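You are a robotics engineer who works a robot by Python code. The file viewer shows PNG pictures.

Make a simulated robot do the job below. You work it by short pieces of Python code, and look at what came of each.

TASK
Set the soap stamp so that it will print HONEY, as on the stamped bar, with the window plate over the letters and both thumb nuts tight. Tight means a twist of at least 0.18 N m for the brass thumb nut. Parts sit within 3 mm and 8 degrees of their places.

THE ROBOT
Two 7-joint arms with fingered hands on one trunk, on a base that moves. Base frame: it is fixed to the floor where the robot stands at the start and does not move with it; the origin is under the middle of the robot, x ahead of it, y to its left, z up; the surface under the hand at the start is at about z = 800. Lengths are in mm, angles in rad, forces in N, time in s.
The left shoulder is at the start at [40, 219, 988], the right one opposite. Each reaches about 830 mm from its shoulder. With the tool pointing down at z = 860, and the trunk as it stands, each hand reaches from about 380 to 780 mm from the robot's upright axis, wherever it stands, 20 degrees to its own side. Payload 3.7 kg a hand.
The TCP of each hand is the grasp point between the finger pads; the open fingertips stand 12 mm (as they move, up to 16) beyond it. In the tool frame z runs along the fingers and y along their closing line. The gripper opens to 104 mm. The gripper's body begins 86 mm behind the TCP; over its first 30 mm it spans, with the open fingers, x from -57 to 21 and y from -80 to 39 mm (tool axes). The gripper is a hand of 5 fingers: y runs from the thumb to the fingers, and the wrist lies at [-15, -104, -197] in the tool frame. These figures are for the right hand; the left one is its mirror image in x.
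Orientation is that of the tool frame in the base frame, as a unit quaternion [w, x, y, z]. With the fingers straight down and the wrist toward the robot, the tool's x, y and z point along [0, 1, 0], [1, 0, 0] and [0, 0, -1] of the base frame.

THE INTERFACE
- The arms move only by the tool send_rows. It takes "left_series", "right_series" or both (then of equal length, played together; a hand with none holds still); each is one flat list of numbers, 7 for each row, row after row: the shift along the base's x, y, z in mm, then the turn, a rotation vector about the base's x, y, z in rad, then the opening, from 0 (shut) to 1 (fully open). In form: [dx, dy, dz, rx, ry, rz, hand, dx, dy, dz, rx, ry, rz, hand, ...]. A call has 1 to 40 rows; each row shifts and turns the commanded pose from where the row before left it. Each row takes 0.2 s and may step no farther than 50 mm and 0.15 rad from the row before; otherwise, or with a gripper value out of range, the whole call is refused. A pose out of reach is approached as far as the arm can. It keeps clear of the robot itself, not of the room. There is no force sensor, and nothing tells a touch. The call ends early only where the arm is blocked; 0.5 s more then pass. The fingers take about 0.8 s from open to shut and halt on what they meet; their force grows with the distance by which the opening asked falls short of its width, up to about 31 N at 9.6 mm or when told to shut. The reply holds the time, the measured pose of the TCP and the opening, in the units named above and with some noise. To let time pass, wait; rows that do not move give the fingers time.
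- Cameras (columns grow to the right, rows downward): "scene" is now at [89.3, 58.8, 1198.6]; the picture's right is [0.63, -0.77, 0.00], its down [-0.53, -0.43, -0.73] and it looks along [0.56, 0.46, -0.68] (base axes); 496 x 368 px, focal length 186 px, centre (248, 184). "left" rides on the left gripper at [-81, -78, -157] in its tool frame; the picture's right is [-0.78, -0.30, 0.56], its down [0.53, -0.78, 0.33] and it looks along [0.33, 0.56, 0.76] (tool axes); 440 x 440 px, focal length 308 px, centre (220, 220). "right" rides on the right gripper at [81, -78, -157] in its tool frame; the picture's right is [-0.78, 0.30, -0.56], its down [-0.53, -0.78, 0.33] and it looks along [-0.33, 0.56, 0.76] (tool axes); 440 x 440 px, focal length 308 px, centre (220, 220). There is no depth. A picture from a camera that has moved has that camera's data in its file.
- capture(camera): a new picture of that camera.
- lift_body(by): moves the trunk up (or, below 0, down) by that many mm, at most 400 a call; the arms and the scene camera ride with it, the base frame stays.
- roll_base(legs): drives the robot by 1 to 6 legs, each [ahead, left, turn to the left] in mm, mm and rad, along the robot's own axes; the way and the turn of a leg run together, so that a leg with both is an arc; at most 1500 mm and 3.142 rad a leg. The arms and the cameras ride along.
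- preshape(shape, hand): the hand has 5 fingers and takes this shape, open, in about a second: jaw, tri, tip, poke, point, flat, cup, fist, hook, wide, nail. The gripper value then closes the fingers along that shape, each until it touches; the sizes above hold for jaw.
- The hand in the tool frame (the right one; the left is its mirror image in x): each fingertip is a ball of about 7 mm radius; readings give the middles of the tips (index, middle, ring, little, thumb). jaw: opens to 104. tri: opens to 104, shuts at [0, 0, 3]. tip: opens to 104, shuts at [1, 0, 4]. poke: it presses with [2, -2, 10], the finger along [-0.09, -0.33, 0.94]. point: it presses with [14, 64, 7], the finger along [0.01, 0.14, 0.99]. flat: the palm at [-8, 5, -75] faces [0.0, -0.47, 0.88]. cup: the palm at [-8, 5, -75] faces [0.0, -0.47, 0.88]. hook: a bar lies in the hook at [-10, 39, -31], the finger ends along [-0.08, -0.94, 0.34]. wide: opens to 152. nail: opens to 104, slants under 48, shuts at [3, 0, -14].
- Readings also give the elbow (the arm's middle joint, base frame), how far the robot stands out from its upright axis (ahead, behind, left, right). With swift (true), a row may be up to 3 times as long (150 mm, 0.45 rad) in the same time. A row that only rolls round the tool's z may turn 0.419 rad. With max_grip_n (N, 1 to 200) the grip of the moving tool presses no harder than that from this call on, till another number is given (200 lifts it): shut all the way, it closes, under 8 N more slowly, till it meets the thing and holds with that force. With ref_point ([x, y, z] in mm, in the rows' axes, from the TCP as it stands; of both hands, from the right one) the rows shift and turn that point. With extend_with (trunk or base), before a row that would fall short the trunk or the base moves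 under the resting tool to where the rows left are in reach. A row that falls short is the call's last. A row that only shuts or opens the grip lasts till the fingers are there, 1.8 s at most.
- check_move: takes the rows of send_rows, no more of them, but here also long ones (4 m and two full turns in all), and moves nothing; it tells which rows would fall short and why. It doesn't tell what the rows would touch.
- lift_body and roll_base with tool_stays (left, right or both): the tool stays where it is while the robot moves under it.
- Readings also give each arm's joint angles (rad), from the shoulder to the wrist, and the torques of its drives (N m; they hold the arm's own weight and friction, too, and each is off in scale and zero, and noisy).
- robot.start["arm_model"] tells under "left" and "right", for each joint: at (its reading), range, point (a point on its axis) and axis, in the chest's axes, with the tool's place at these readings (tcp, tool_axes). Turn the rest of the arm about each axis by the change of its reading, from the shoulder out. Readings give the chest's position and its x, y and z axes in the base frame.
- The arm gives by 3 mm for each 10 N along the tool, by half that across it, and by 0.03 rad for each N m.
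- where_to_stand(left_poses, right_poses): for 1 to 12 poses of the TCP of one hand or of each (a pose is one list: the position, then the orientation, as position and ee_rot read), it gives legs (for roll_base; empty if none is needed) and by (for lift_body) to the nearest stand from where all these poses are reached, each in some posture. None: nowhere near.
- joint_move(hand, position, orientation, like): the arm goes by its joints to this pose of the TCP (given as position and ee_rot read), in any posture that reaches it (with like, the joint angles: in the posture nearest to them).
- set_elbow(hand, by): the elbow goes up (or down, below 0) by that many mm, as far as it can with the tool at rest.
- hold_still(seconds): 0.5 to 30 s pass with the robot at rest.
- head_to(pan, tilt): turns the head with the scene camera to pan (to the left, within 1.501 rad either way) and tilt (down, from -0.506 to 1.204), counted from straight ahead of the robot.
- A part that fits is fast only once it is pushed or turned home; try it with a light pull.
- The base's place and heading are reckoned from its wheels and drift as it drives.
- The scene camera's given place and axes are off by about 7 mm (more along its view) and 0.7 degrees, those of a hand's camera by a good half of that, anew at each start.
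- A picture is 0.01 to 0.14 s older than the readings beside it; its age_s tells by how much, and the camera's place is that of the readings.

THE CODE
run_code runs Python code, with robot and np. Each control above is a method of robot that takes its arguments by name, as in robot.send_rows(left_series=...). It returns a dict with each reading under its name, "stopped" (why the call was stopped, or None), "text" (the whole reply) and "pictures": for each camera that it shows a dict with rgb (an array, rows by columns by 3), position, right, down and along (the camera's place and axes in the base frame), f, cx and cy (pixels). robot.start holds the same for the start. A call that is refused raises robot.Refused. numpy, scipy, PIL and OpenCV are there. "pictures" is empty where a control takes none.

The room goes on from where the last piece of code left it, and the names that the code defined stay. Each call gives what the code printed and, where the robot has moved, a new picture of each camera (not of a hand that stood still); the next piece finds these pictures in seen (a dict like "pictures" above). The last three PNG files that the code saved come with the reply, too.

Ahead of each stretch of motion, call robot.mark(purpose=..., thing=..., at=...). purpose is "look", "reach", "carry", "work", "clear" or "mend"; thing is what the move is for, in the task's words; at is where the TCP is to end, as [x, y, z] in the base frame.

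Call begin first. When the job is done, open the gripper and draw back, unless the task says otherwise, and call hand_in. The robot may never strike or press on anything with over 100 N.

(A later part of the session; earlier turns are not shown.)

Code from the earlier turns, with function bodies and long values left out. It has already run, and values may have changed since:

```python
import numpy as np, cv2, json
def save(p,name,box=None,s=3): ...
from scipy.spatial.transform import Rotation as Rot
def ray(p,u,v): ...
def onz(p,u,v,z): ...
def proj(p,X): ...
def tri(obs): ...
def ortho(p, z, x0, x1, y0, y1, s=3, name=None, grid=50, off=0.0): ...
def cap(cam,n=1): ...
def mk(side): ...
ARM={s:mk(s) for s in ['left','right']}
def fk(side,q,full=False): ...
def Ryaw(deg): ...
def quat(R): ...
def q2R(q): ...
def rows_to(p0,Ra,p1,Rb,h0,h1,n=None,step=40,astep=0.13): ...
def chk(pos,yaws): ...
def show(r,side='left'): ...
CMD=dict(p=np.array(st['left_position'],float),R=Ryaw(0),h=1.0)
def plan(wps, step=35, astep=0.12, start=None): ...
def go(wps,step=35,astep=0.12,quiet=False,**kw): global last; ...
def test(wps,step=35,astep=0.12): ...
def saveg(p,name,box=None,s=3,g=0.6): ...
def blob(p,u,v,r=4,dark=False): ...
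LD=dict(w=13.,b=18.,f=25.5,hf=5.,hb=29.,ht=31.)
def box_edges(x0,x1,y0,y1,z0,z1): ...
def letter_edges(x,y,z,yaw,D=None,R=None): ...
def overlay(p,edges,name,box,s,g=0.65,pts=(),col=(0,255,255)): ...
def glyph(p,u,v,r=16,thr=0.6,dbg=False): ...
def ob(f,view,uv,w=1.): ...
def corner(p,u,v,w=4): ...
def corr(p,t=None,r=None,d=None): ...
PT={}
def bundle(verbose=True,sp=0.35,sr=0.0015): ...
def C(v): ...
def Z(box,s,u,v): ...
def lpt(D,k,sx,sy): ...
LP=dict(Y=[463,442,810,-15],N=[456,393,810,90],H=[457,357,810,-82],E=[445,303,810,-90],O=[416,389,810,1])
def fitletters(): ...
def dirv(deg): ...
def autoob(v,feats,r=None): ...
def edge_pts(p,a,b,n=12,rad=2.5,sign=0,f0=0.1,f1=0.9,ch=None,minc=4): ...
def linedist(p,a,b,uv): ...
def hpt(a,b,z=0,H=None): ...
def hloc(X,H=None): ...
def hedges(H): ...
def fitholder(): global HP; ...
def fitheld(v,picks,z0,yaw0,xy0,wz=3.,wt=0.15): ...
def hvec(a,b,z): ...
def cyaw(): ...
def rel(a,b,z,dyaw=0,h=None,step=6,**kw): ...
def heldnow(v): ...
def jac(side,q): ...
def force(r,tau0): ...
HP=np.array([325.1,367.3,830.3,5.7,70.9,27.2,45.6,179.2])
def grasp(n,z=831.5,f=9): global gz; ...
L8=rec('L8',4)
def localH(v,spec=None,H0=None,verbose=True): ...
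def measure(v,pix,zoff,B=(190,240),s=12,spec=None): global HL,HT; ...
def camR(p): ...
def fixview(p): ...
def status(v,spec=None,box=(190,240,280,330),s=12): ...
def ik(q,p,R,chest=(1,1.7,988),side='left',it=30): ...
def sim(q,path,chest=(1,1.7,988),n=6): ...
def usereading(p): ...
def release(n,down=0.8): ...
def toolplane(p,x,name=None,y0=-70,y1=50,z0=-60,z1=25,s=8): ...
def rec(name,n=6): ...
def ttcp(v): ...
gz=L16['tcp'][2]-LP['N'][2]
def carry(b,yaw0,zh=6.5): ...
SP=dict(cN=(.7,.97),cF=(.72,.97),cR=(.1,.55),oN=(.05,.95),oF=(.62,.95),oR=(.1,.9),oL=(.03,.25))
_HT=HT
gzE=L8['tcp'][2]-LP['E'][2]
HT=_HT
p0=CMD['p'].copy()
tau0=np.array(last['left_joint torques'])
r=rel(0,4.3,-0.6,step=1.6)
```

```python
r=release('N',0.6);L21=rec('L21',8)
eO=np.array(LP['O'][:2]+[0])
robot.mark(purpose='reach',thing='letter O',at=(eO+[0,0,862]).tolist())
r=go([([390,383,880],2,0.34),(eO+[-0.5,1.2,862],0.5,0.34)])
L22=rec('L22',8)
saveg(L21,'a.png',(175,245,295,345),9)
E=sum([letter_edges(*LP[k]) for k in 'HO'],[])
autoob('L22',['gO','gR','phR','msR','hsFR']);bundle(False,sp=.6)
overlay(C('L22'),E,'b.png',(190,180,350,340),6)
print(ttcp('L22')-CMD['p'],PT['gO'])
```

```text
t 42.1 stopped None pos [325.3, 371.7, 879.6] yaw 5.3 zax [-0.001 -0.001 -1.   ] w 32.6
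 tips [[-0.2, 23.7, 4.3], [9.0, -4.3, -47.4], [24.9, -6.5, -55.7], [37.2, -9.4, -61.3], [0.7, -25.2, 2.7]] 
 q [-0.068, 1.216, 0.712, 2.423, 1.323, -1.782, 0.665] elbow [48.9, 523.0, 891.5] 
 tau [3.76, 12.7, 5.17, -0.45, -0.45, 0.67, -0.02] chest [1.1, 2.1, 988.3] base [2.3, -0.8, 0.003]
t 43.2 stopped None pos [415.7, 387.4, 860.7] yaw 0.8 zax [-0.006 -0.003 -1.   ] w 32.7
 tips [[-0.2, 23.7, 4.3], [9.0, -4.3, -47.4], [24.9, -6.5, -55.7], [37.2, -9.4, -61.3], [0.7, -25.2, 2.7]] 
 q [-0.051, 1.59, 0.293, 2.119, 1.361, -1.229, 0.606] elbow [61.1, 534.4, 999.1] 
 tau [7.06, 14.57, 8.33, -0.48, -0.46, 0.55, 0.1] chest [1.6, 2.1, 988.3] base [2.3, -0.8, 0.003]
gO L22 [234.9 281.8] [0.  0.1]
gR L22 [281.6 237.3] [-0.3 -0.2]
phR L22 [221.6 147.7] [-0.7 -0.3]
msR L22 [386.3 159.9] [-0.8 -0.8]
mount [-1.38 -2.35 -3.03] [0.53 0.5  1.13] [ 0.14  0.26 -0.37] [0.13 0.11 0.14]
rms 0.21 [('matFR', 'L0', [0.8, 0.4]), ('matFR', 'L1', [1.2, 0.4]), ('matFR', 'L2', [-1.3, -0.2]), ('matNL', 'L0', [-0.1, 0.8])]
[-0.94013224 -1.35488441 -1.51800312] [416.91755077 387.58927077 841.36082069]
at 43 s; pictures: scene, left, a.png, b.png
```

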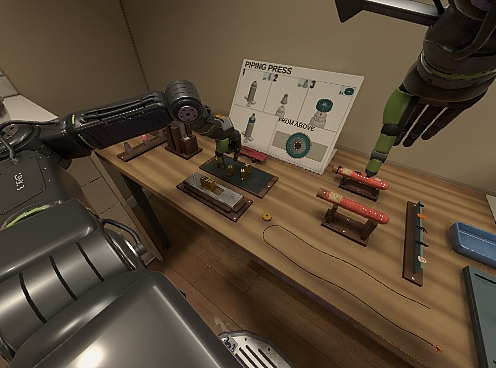

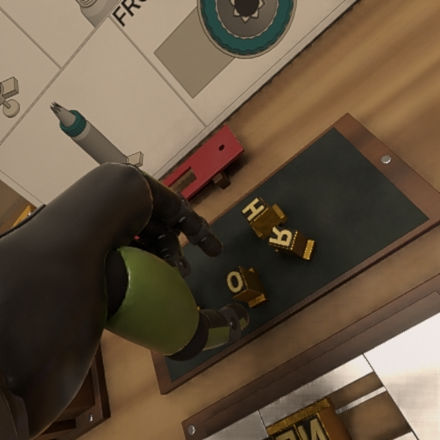

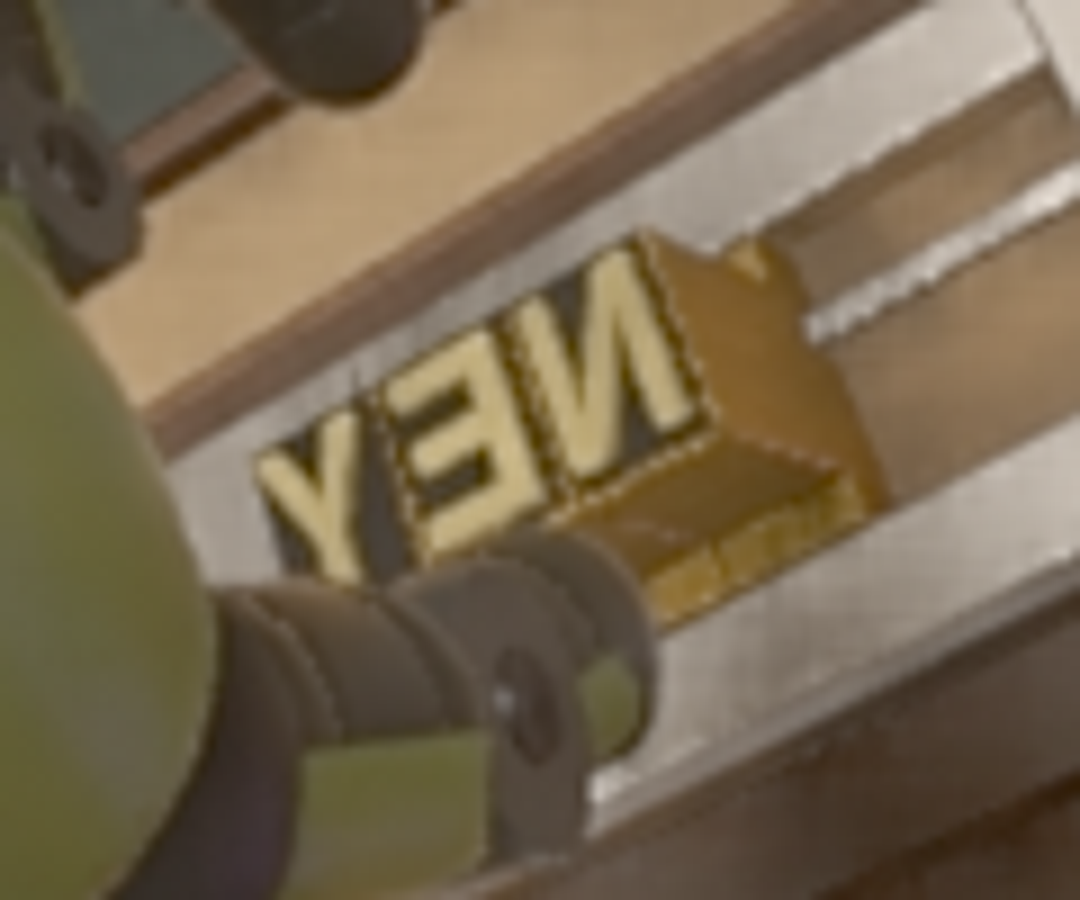

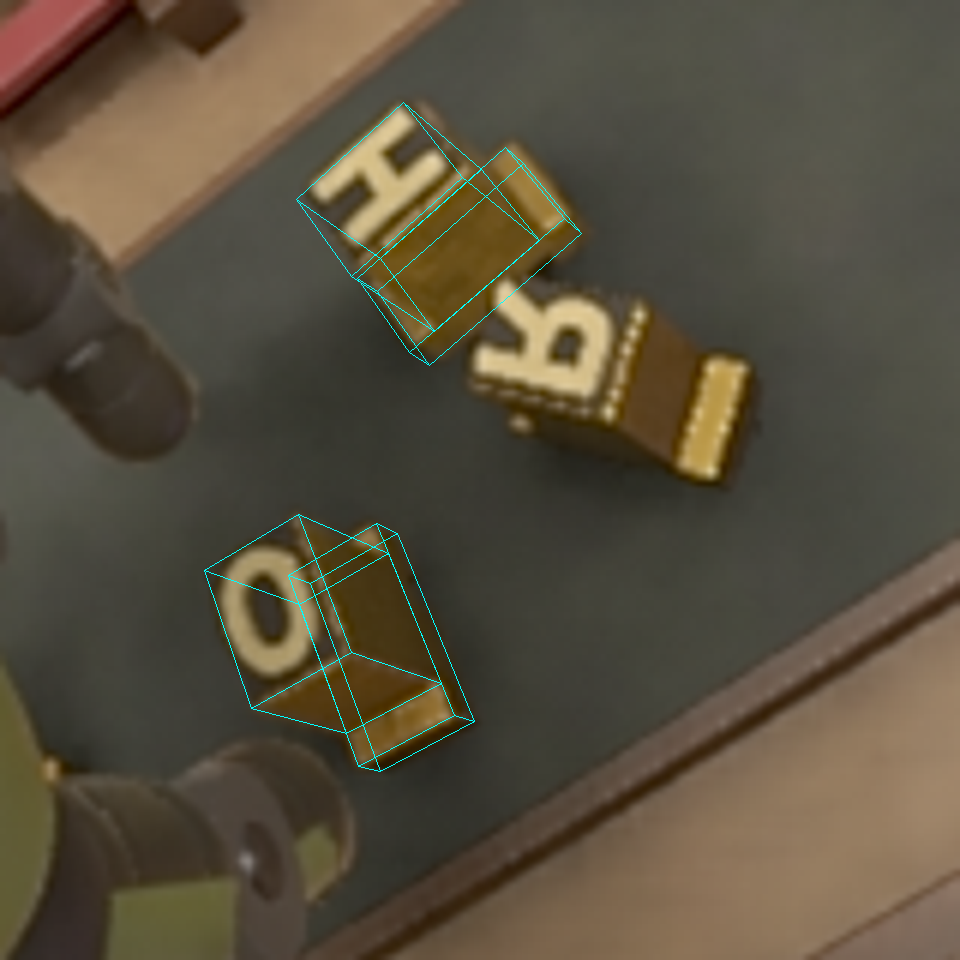

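```python
q=L21_q=[-0.068, 1.216, 0.712, 2.423, 1.323, -1.782, 0.665]
print('H place');sim(q,[(hpt(0,-15,15).round(),6),(hpt(0,-28,15).round(),6),(hpt(0,-28,45).round(),6)])
off=ttcp('L22')-CMD['p']
x,y,zb,yaw=LP['O'];g=np.array([x,y,831.5])-off*[.8,1,.5]+dirv(yaw)*0.5
robot.mark(purpose='reach',thing='letter O',at=g.tolist())
r=go([(g+[0,0,14],yaw,None,18),(g,yaw,None,8),(None,None,0.0)],max_grip_n=9)
L23=rec('L23',4);gz=L23['tcp'][2]-zb;print('gz',gz)
robot.mark(purpose='carry',thing='letter O',at=hpt(0,-13,15).tolist())
r=go([(g+[0,0,10],None,0,5)])
L24=rec('L24',4)
overlay(C('L23'),letter_edges(*LP['O']),'a.png',(190,240,280,330),10);saveg(L24,'b.png',(190,240,280,330),10)
```

```text
H place
[325. 353. 846.] 6 q [-0.13  1.15  0.64  2.5   1.2  -1.73  0.71] elbow [ 41. 514. 871.] wrist [ 220.  357. 1043.] err 0.0
[326. 341. 846.] 6 q [-0.11  1.2   0.58  2.51  1.2  -1.71  0.78] elbow [ 46. 518. 883.] wrist [ 221.  346. 1043.] err 1.7
[326. 341. 876.] 6 q [-0.03  1.29  0.6   2.49  1.32 -1.72  0.82] elbow [ 55. 527. 914.] wrist [ 220.  345. 1073.] err 0.1
t 45.7 stopped None pos [418.3, 387.9, 832.5] yaw 0.6 zax [-0.003 -0.003 -1.   ] w 12.1
 tips [[-1.1, 12.7, 4.4], [9.0, -2.5, -52.2], [25.0, -6.4, -59.9], [36.4, -7.5, -66.1], [-0.3, -14.4, 2.5]] 
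 q [-0.077, 1.531, 0.257, 2.135, 1.276, -1.203, 0.613] elbow [56.2, 535.5, 981.6] 
 tau [6.65, 14.78, 8.3, -0.15, -0.45, 0.72, 0.01] chest [1.4, 2.2, 988.3] base [2.3, -0.8, 0.003]
gz 20.817951763244196
t 46.6 stopped None pos [418.5, 388.1, 843.1] yaw 0.6 zax [-0.003 -0.003 -1.   ] w 12.5
 tips [[-0.8, 12.5, 4.4], [8.3, -1.6, -58.7], [25.0, -5.3, -64.8], [37.4, -4.7, -70.2], [-0.3, -14.4, 2.5]] 
 q [-0.065, 1.56, 0.26, 2.128, 1.309, -1.203, 0.613] elbow [57.6, 539.2, 987.6] 
 tau [6.97, 14.24, 8.46, 0.01, -0.41, 0.58, 0.03] chest [1.5, 2.2, 988.3] base [2.3, -0.8, 0.003]
at 47 s; pictures: scene, left, a.png, b.png
```

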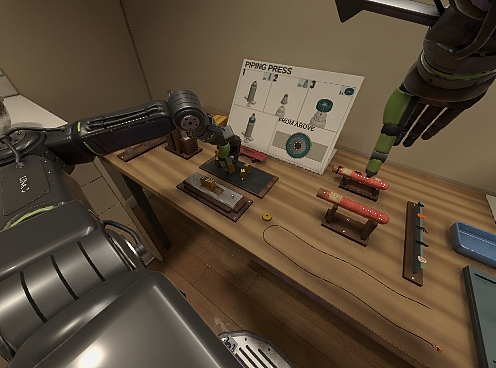

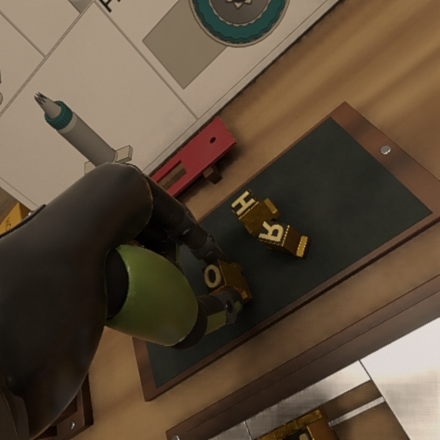

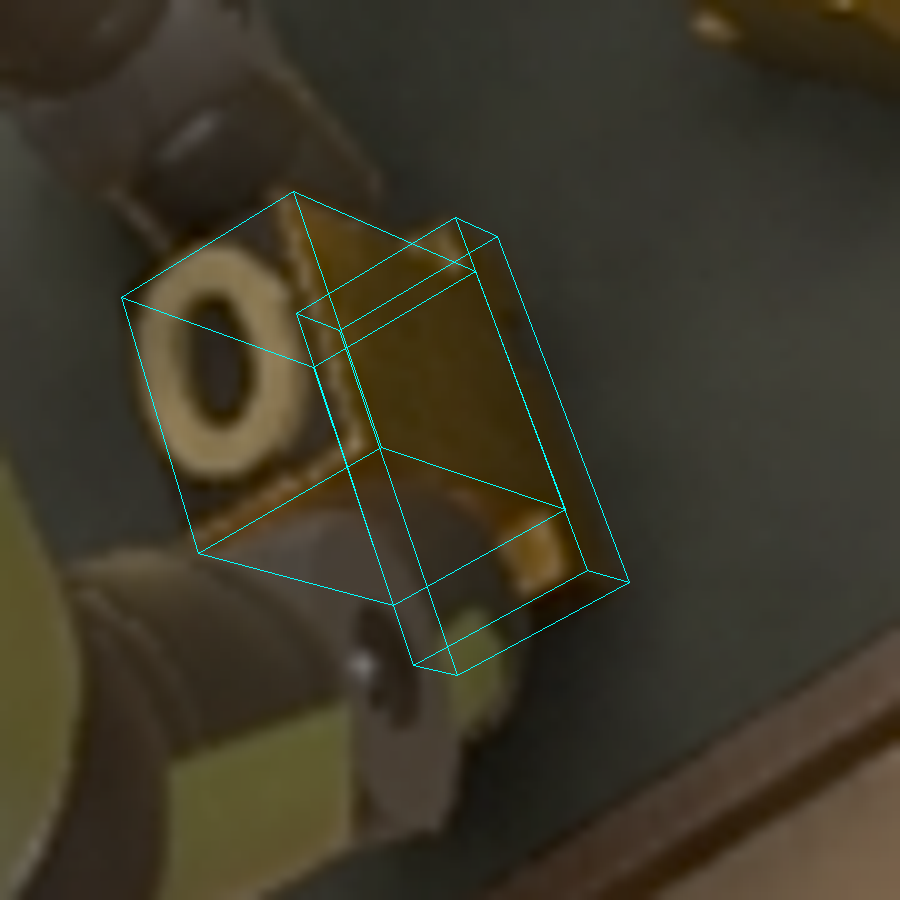

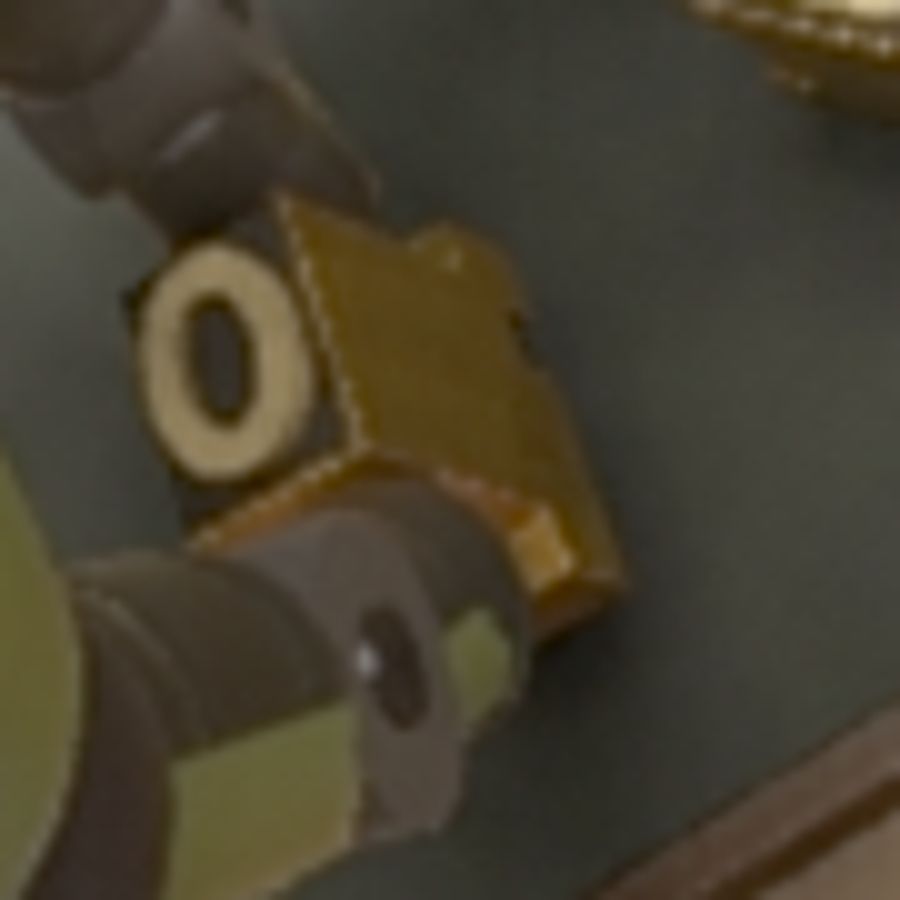

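```python
def yawscan(q,p,chest,y0=5):
    pc,Rc=fk('left',q);pc=pc+chest;yy=np.degrees(np.arctan2(Rc[1,1],Rc[0,1]))
    for k in range(1,11): q,pts,e=ik(q,pc+(np.array(p)-pc)*k/10,Ryaw(yy+(y0-yy)*k/10),chest)
    out=[]
    for sg in(-1,1):
        qq=q.copy();y=y0;mx=0;zmin=2000
        while abs(y)<200:
            q2,pts,e=ik(qq,p,Ryaw(y+5*sg),chest)
            m=np.minimum(q2-ARM['left']['rng'][:,0],ARM['left']['rng'][:,1]-q2)
            if e>5e-4 or m.min()<0.03: break
            qq=q2;y+=5*sg;zmin=min(zmin,pts[3][2])
        out.append((y,'j%d'%(m.argmin()+1),round(zmin)))
    return out,round(q[3],2)
q=last['left_joint angles']
for ch in [(1,2,988),(-70,2,988),(-110,2,988),(1,2,868),(-70,2,928),(-70,100,988),(0,450,988),(0,250,988)]:
    print(ch,'R stud',yawscan(q,[331,297,846],np.array(ch)),'L stud',yawscan(q,[316,440,846],np.array(ch)),'plate',yawscan(q,[542,436,822],np.array(ch)))
```

```text
(1, 2, 988) R stud ([(5, 'j4', 2000), (5, 'j4', 2000)], np.float64(2.51)) L stud ([(-105, 'j6', 829), (40, 'j6', 832)], np.float64(2.29)) plate ([(-45, 'j1', 1052), (75, 'j2', 1112)], np.float64(1.59))
(-70, 2, 988) R stud ([(-200, 'j6', 1055), (80, 'j2', 1115)], np.float64(2.34)) L stud ([(-90, 'j6', 886), (150, 'j7', 894)], np.float64(2.11)) plate ([(-10, 'j1', 1070), (40, 'j2', 1105)], np.float64(1.25))
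(-110, 2, 988) R stud ([(-145, 'j1', 1076), (70, 'j2', 1137)], np.float64(2.2)) L stud ([(-170, 'j7', 944), (160, 'j7', 960)], np.float64(1.99)) plate ([(5, 'j1', 2000), (30, 'j2', 1087)], np.float64(1.0))
(1, 2, 868) R stud ([(-160, 'j6', 906), (75, 'j2', 982)], np.float64(2.37)) L stud ([(-110, 'j6', 800), (20, 'j6', 811)], np.float64(2.12)) plate ([(-70, 'j1', 966), (60, 'j2', 1026)], np.float64(1.47))
(-70, 2, 928) R stud ([(-165, 'j6', 1010), (65, 'j2', 1076)], np.float64(2.28)) L stud ([(-135, 'j6', 868), (145, 'j6', 880)], np.float64(2.06)) plate ([(-25, 'j1', 1015), (40, 'j2', 1065)], np.float64(1.21))
(-70, 100, 988) R stud ([(-135, 'j1', 1083), (25, 'j2', 1184)], np.float64(2.39)) L stud ([(-200, 'j7', 940), (130, 'j7', 1026)], np.float64(2.33)) plate ([(-20, 'j1', 1077), (20, 'j2', 1130)], np.float64(1.44))
(0, 450, 988) R stud ([(5, 'j1', 2000), (5, 'j1', 2000)], np.float64(2.16)) L stud ([(5, 'j1', 2000), (5, 'j1', 2000)], np.float64(2.38)) plate ([(5, 'j1', 2000), (5, 'j1', 2000)], np.float64(1.71))
(0, 250, 988) R stud ([(5, 'j1', 2000), (5, 'j1', 2000)], np.float64(2.43)) L stud ([(5, 'j4', 2000), (5, 'j4', 2000)], np.float64(2.51)) plate ([(5, 'j2', 2000), (5, 'j2', 2000)], np.float64(1.85))
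at 47 s; pictures: none, as the robot has not moved
```

```python
g=CMD['p'].copy();g[2]=880
r=go([(g,2,0,22)])
b0=np.array(r['robot x, y, heading']);pr=np.array(r['left_position'])
r=robot.roll_base(legs=[[-70,0,0]]);last=r;show(r);print(r['text'][:200])
b1=np.array(r['robot x, y, heading'])
def ride(b0,b1):
    Rz=Rot.from_euler('z',b1[2]-b0[2]).as_matrix()
    CMD['p']=Rz@(CMD['p']-[b0[0],b0[1],0])+[b1[0],b1[1],0];CMD['R']=Rz@CMD['R']
ride(b0,b1);print(CMD['p'],cyaw())
L25=rec('L25',8)
SP2=dict(cN=(.72,.97),cF=(.72,.97),cR=(.1,.55),oN=(.05,.95),oF=(.62,.95),oR=(.1,.9))
overlay(C('L25'),list(hedges(HP).values()),'a.png',(100,140,440,440),3.2)
```

```text
t 47.5 stopped None pos [420.6, 388.6, 881.2] yaw 2.1 zax [ 0.001 -0.004 -1.   ] w 12.5
 tips [[-0.8, 12.5, 4.4], [8.3, -1.6, -58.7], [25.0, -5.3, -64.8], [37.4, -4.7, -70.2], [-0.3, -14.4, 2.5]] 
 q [-0.03, 1.663, 0.295, 2.096, 1.419, -1.215, 0.632] elbow [59.6, 534.4, 1023.7] 
 tau [6.3, 14.01, 8.19, -1.28, -0.42, 0.78, 0.03] chest [1.4, 2.1, 988.3] base [2.3, -0.8, 0.003]
t 48.9 stopped None pos [346.4, 388.0, 882.0] yaw 1.9 zax [ 0.004  0.001 -1.   ] w 12.6
 tips [[-0.8, 12.5, 4.4], [8.3, -1.6, -58.7], [25.0, -5.3, -64.8], [37.4, -4.7, -70.2], [-0.3, -14.4, 2.5]] 
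 q [-0.08, 1.655, 0.354, 2.1, 1.41, -1.229, 0.632] elbow [-9.7, 535.1, 1019.9] 
 tau [6.15, 15.06, 7.72, -1.22, -0.36, 0.79, 0.07] chest [-73.3, 2.5, 988.5] base [-71.7, 0.2, -0.002]
t: 48.9
left_position: [346.4, 388.0, 882.0]
left_ee_rot: [0.001, 0.695, 0.719, 0.002]
left_gripper_width: 12.6
left_shape: tip
left_fingertips: [[-0.8, 12.5, 4.4], [8.3, -1.6, -58.7], [25.0, -5.3, -6
[346.26803442 387.78514969 880.        ] 1.7135211024345887
at 49 s; pictures: scene, right, left, a.png
```

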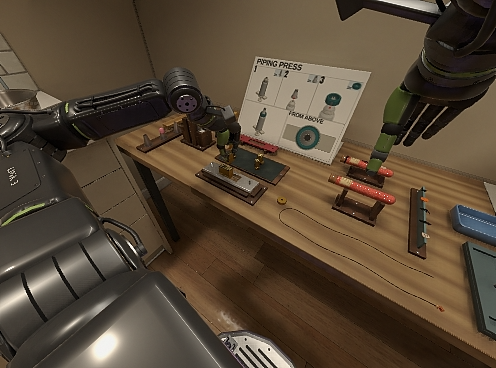

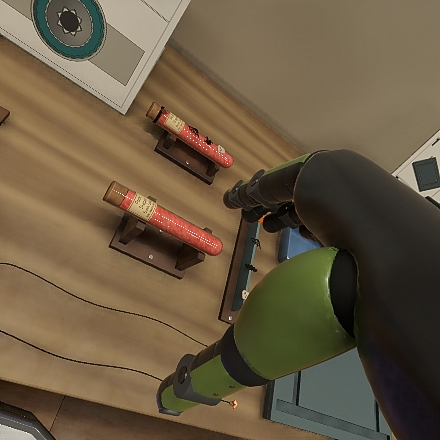

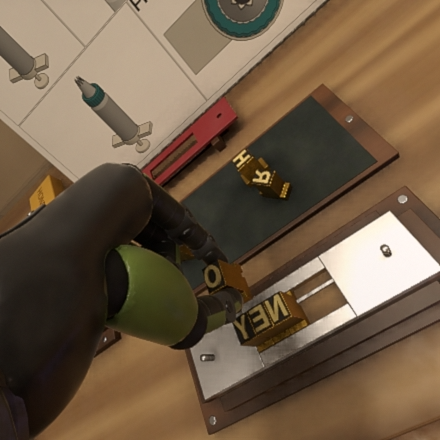

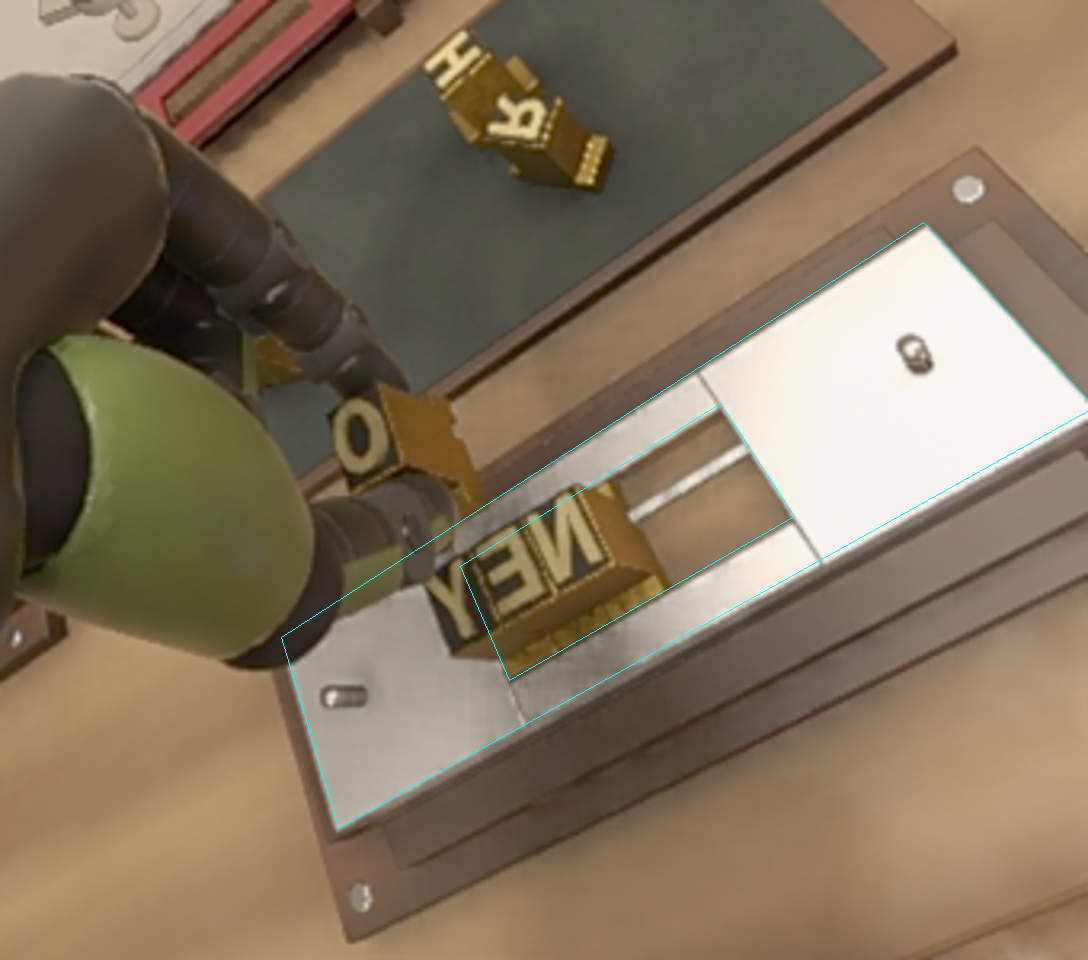

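```python
H25=localH('L25',dict(cN=(.65,.97),cF=(.65,.97),cR=(.1,.55),oN=(.05,.95),oF=(.5,.95),oR=(.1,.9),oL=(.05,.8)))
ortho(C('L25'),H25[2],295,355,320,420,10,'c.png',off=.5,grid=0)
off=np.array(last['left_position'])-CMD['p'];print(off)
tgt=hpt(0,-17,6.0+gz,H25)-off*[1,1,1]+hvec(0.7,0,0)
robot.mark(purpose='carry',thing='letter O',at=tgt.tolist())
r=go([(tgt+hvec(5,1,22),5,0,22),(tgt+hvec(0.5,0,10),5.7,0,13),(tgt,5.7,0,6)])
L26=rec('L26',10)
saveg(L26,'b.png',(190,240,280,330),12,0.6)
```

```text
L25 local holder [322.5  368.48 831.69   5.69] {'cN': 0.15, 'cF': 0.02, 'cR': 0.0, 'oN': -0.21, 'oF': -0.11, 'oR': -0.0, 'oL': 0.01}
[0.13196558 0.21485031 2.        ]
t 50.3 stopped None pos [327.6, 351.8, 856.6] yaw 6.2 zax [ 0.001 -0.001 -1.   ] w 12.6
 tips [[-0.8, 12.5, 4.4], [8.3, -1.6, -58.7], [25.0, -5.3, -64.8], [37.4, -4.7, -70.2], [-0.3, -14.4, 2.5]] 
 q [-0.105, 1.67, 0.318, 2.274, 1.29, -1.241, 0.901] elbow [-10.9, 534.7, 1022.2] 
 tau [6.52, 13.82, 7.41, -1.38, -0.48, 0.58, 0.01] chest [-72.0, 2.4, 987.1] base [-71.6, 0.2, -0.002]
at 50 s; pictures: scene, left, c.png, b.png
```

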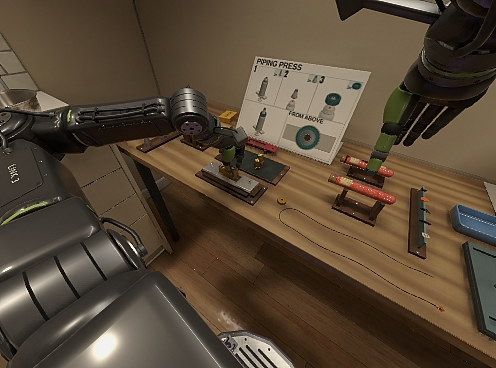

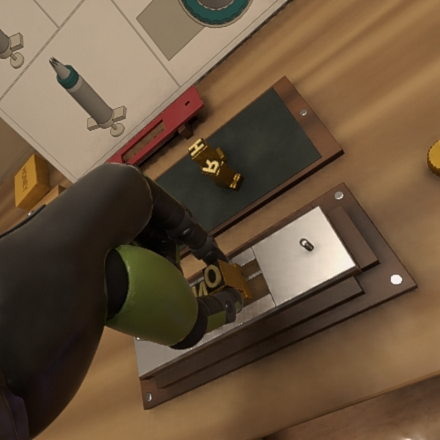

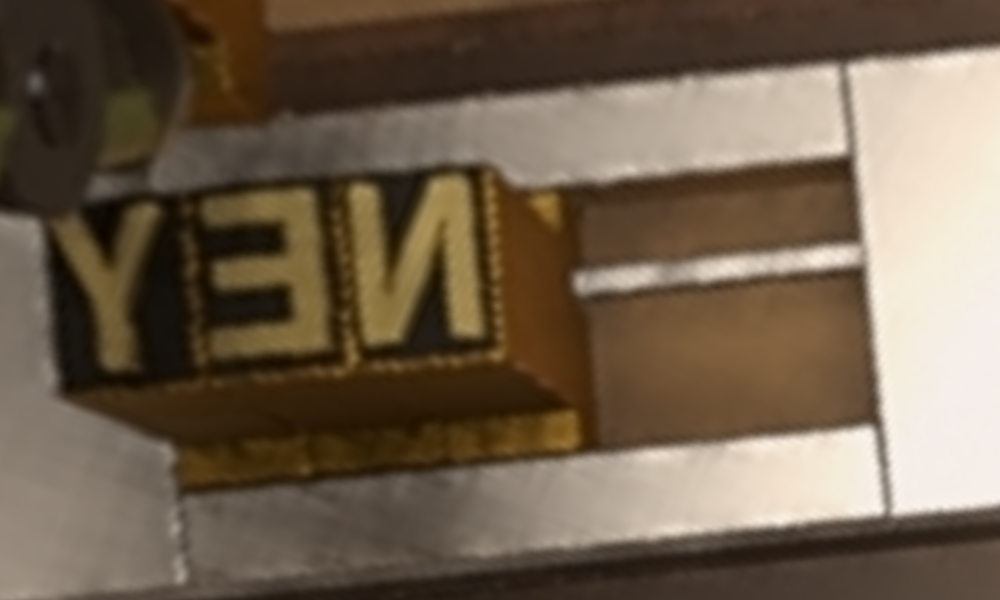

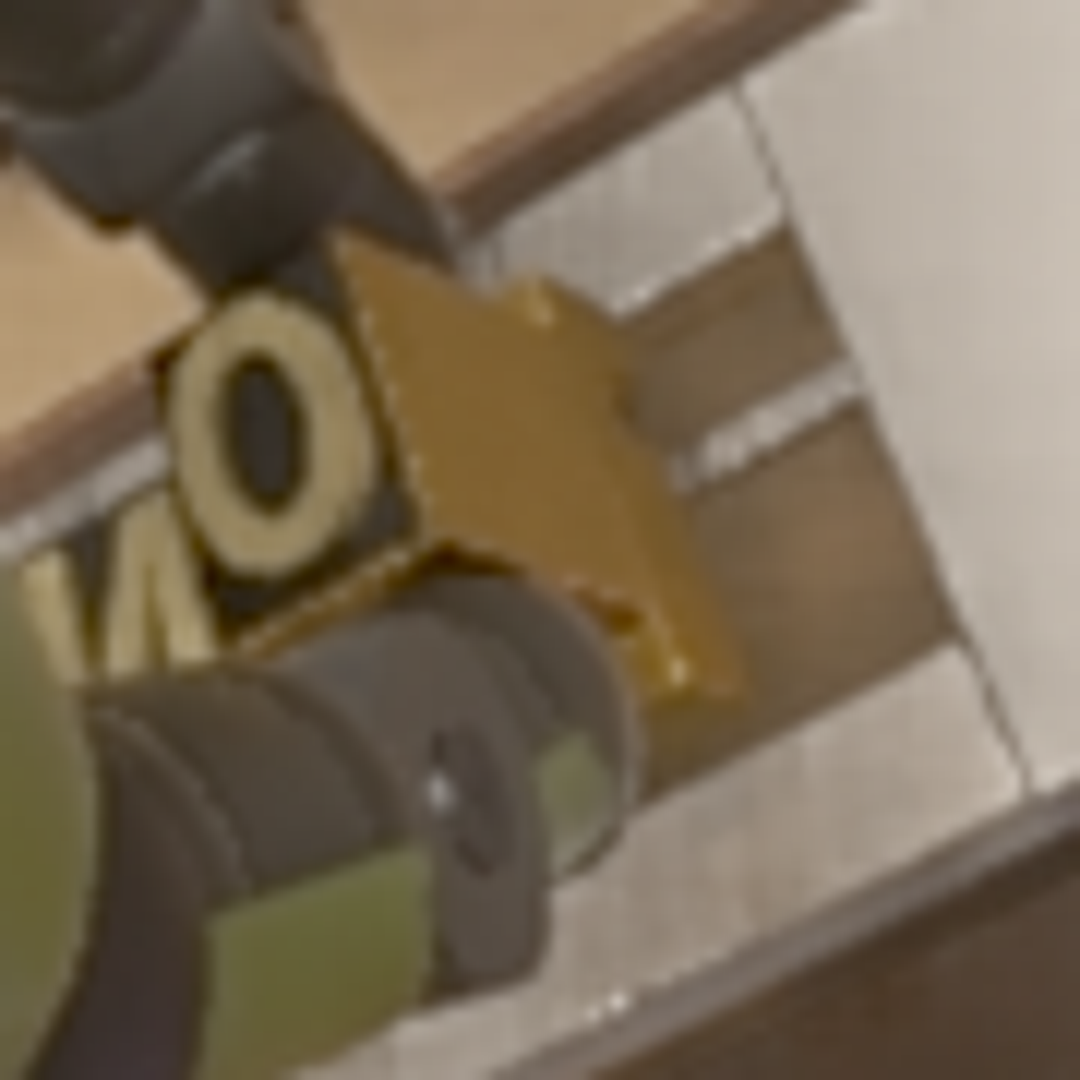

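```python
LD['w']=13.55
SP=dict(cN=(.75,.97),cF=(.85,.97),cR=(.1,.55),oN=(.05,.95),oF=(.66,.95),oR=(.1,.9),oL=(.03,.25))
t,R=measure('L26',[('t',1,-1,337,226),('t',-1,-1,437,538),('t',-1,1,222,655),('o',1,-1,537,272),('i',-1,-1,648,608),('o',-1,-1,686,680),('b',-1,-1,755,703),('b',1,-1,598,305)],gz,spec=SP)
e=hloc(t,HL)
```

```text
L26 local holder [324.87 369.37 829.31   5.75] {'cN': -0.02, 'cF': 0.11, 'cR': -0.06, 'oN': -0.01, 'oF': -0.14, 'oR': 0.01, 'oL': -0.01}
bottom [326.21 351.81 835.62] in holder [  0.98 -16.79   4.81] yaw/tilts [ 6.4 -0.6  2. ] res [-0.2  0.1 -0.2 -0.8  0.1  0.   0.2 -0.2  1.5  0.6  0.5  0.5 -0.9  0.1
 -0.6 -0.8]
LOCAL bottom [ -0.43 -17.6    6.31] top [  0.53 -17.28  34.28] dyaw 0.67 tool [ 0.2  -1.43 20.98]
at 50 s; pictures: a.png
```

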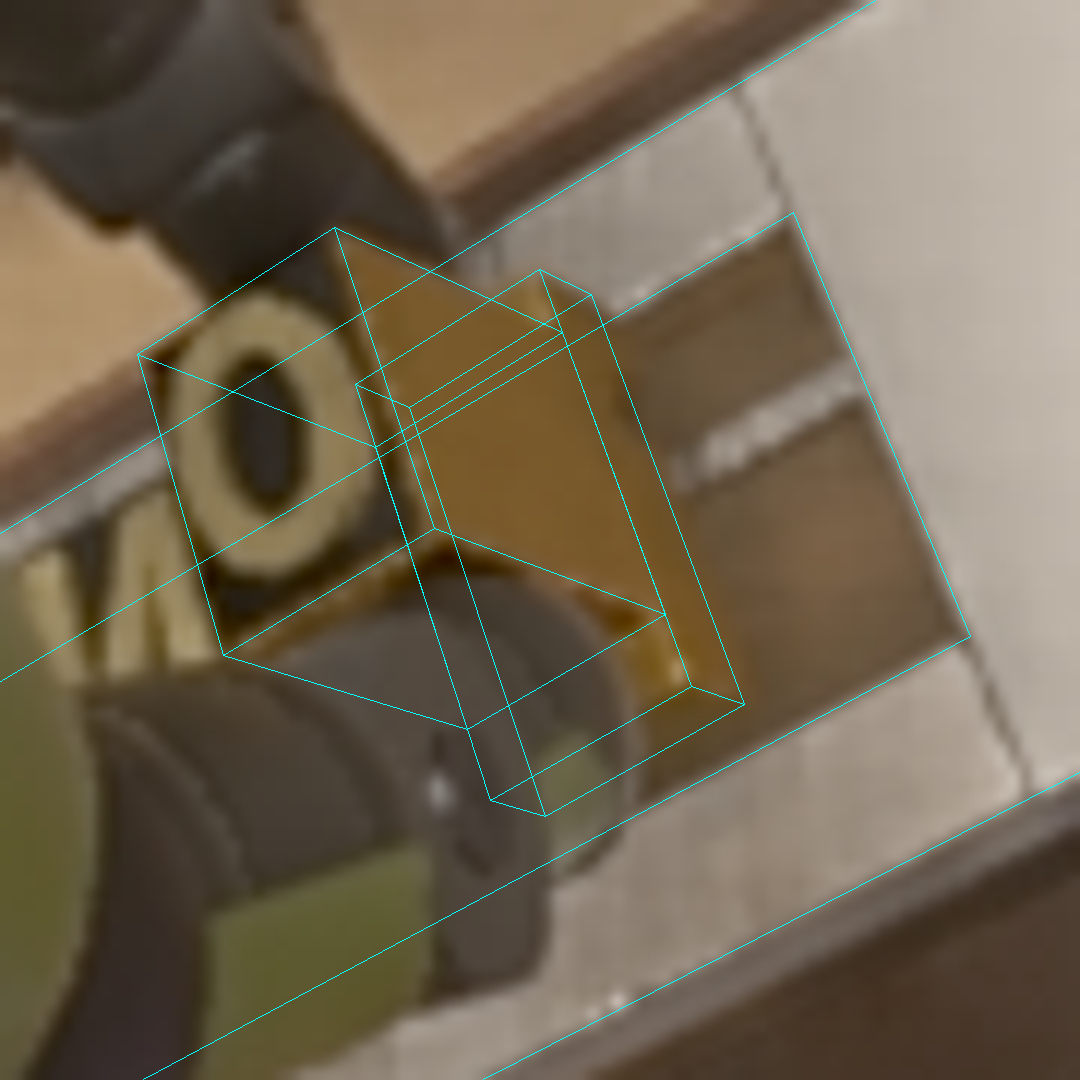

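```python
tau0=np.array(last['left_joint torques']);p0=CMD['p'].copy()
r=go([(p0+hvec(0.1,2.3,-3.5),cyaw()-0.5,0,4),(p0+hvec(0.1,2.3,-10.3),None,0,2.3)])
print(force(r,tau0))
L27=rec('L27',8);e=status('L27',SP)
```

```text
t 51.6 stopped None pos [327.2, 354.6, 847.3] yaw 5.6 zax [ 0.    -0.006 -1.   ] w 12.6
 tips [[-0.8, 12.5, 4.4], [8.3, -1.6, -58.7], [25.0, -5.3, -64.8], [37.4, -4.7, -70.2], [-0.3, -14.4, 2.5]] 
 q [-0.103, 1.628, 0.3, 2.276, 1.258, -1.246, 0.878] elbow [-10.2, 536.5, 1011.1] 
 tau [5.98, 13.04, 7.81, -0.64, -0.65, 0.62, 0.0] chest [-72.0, 2.5, 987.1] base [-71.7, 0.2, -0.002]
[ 0.7 -2.  -0.8]
L27 local holder [324.62 369.23 829.16   5.86] {'cN': -0.05, 'cF': 0.14, 'cR': -0.13, 'oN': 0.03, 'oF': -0.13, 'oR': -0.0, 'oL': 0.12}
held at [ -0.35 -14.72  -2.84]
at 52 s; pictures: scene, left, a.png, b.png
```

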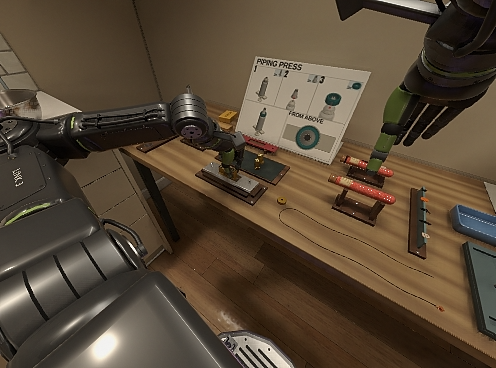

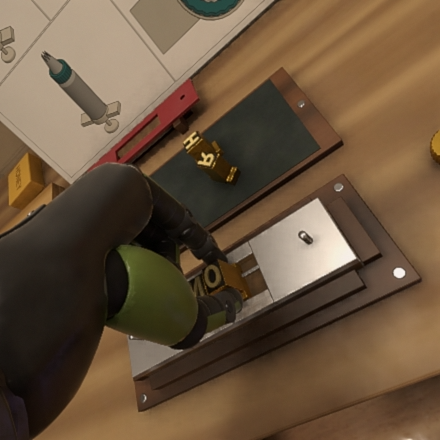

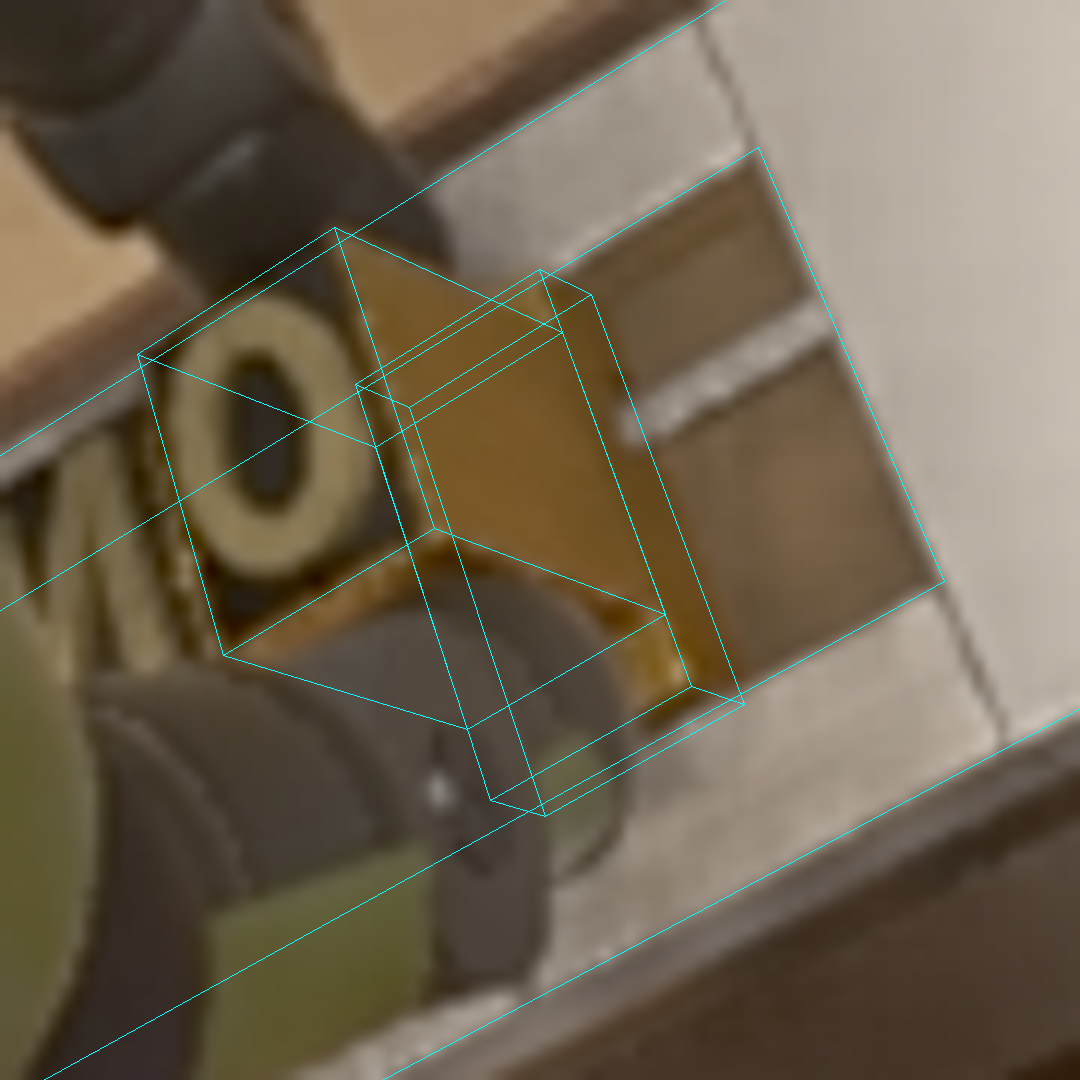

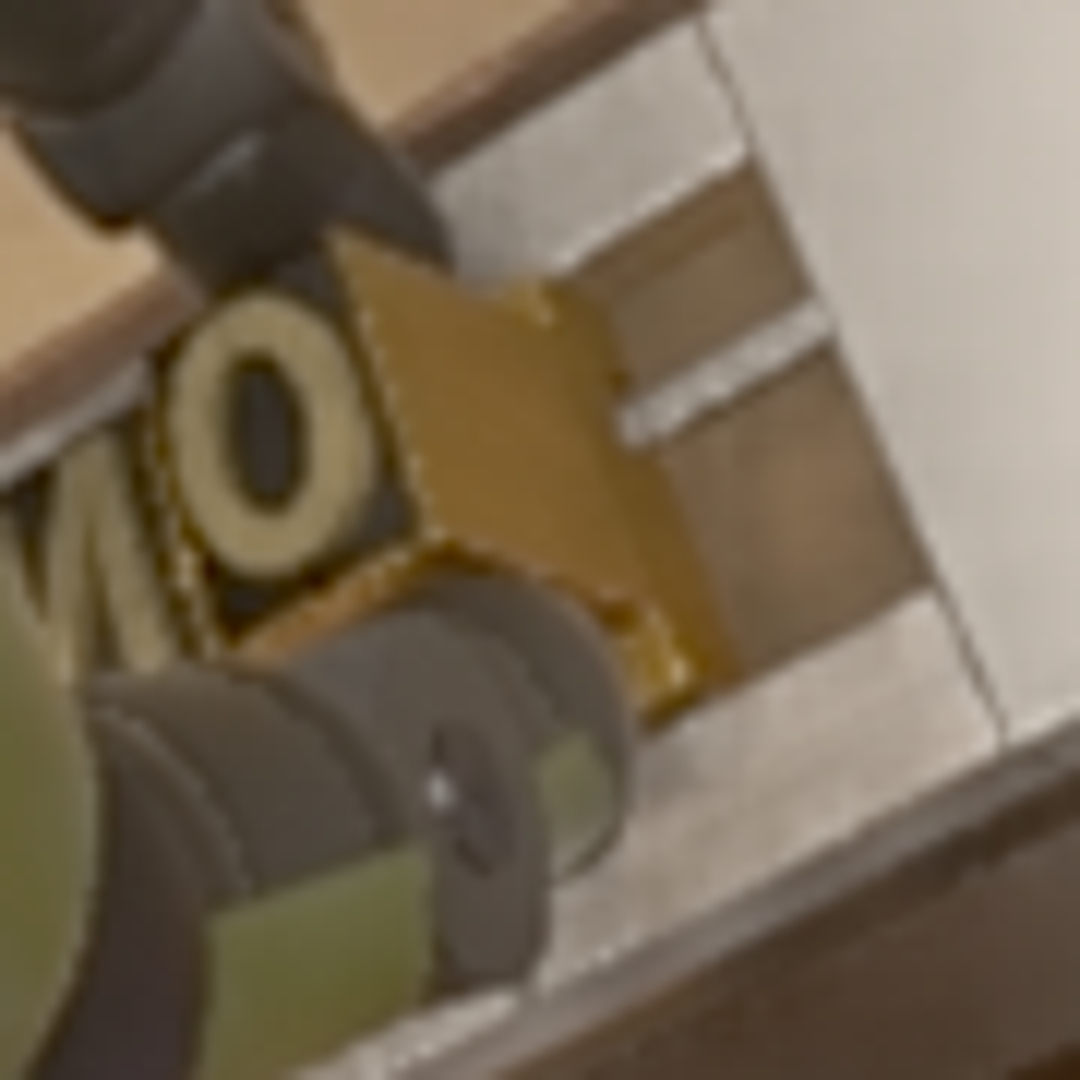

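```python
tau0=np.array(last['left_joint torques'])
r=rel(0.1,2.7,-1.6,step=1.6);print(force(r,tau0))
L28=rec('L28',8);e=status('L28',SP)
p0=CMD['p'].copy();eH=np.array([459,356,0.])
test([(p0+[0,0,34],None,.3),([410,355,888],-45,0.34),(eH+[0,0,862],-79,0.34),(eH+[0,0,831],-79,0.34)],astep=0.14)
sim(last['left_joint angles'],[(p0+[0,0,34],5.6),([410,355,888],-45),(eH+[0,0,862],-79),(eH+[0,0,831],-79)],np.array([-72,2.5,987]))
```

```text
t 52.3 stopped None pos [326.5, 355.3, 846.6] yaw 5.6 zax [ 0.    -0.006 -1.   ] w 12.6
 tips [[-0.8, 12.5, 4.4], [8.3, -1.6, -58.7], [25.0, -5.3, -64.8], [37.4, -4.7, -70.2], [-0.3, -14.4, 2.5]] 
 q [-0.098, 1.609, 0.298, 2.274, 1.251, -1.258, 0.866] elbow [-12.0, 533.2, 1003.0] 
 tau [6.46, 13.66, 7.48, -0.95, -0.59, 0.63, 0.0] chest [-72.0, 2.5, 987.1] base [-71.7, 0.2, -0.002]
[-0.8  1.2  0.8]
L28 local holder [324.2  368.13 831.18   5.78] {'cN': -0.0, 'cF': 0.12, 'cR': 0.01, 'oN': 0.01, 'oF': -0.13, 'oR': 0.01, 'oL': 0.01}
held at [ -0.43 -12.86  -5.56]
14 every row is in reach
left fingertips at the last pose, as now bent (base frame): [[462.0, 344.0, 827.0], [468.0, 360.0, 890.0], [484.0, 366.0, 896.0], [495.0, 368.0, 901.0], [457.0, 371.0, 828.0]]
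[324.42468224 356.41741436 878.6100641 ] 5.6 q [-0.06  1.66  0.34  2.24  1.35 -1.29  0.84] elbow [ -12.  535. 1023.] wrist [ 219.  361. 1076.] err 0.1
[410, 355, 888] -45 q [-0.61  1.99  0.62  1.62  2.27 -0.97 -0.62] elbow [  61.  505. 1093.] wrist [ 347.  439. 1085.] err 0.1
[459. 356. 862.] -79 q [-1.08  2.26  0.88  1.05  2.63 -1.36 -1.44] elbow [ 161.  455. 1079.] wrist [ 454.  461. 1059.] err 0.0
[459. 356. 831.] -79 q [-1.13  2.25  0.87  1.07  2.63 -1.3  -1.47] elbow [ 163.  458. 1067.] wrist [ 454.  461. 1028.] err 0.0
at 52 s; pictures: scene, a.png, b.png
```

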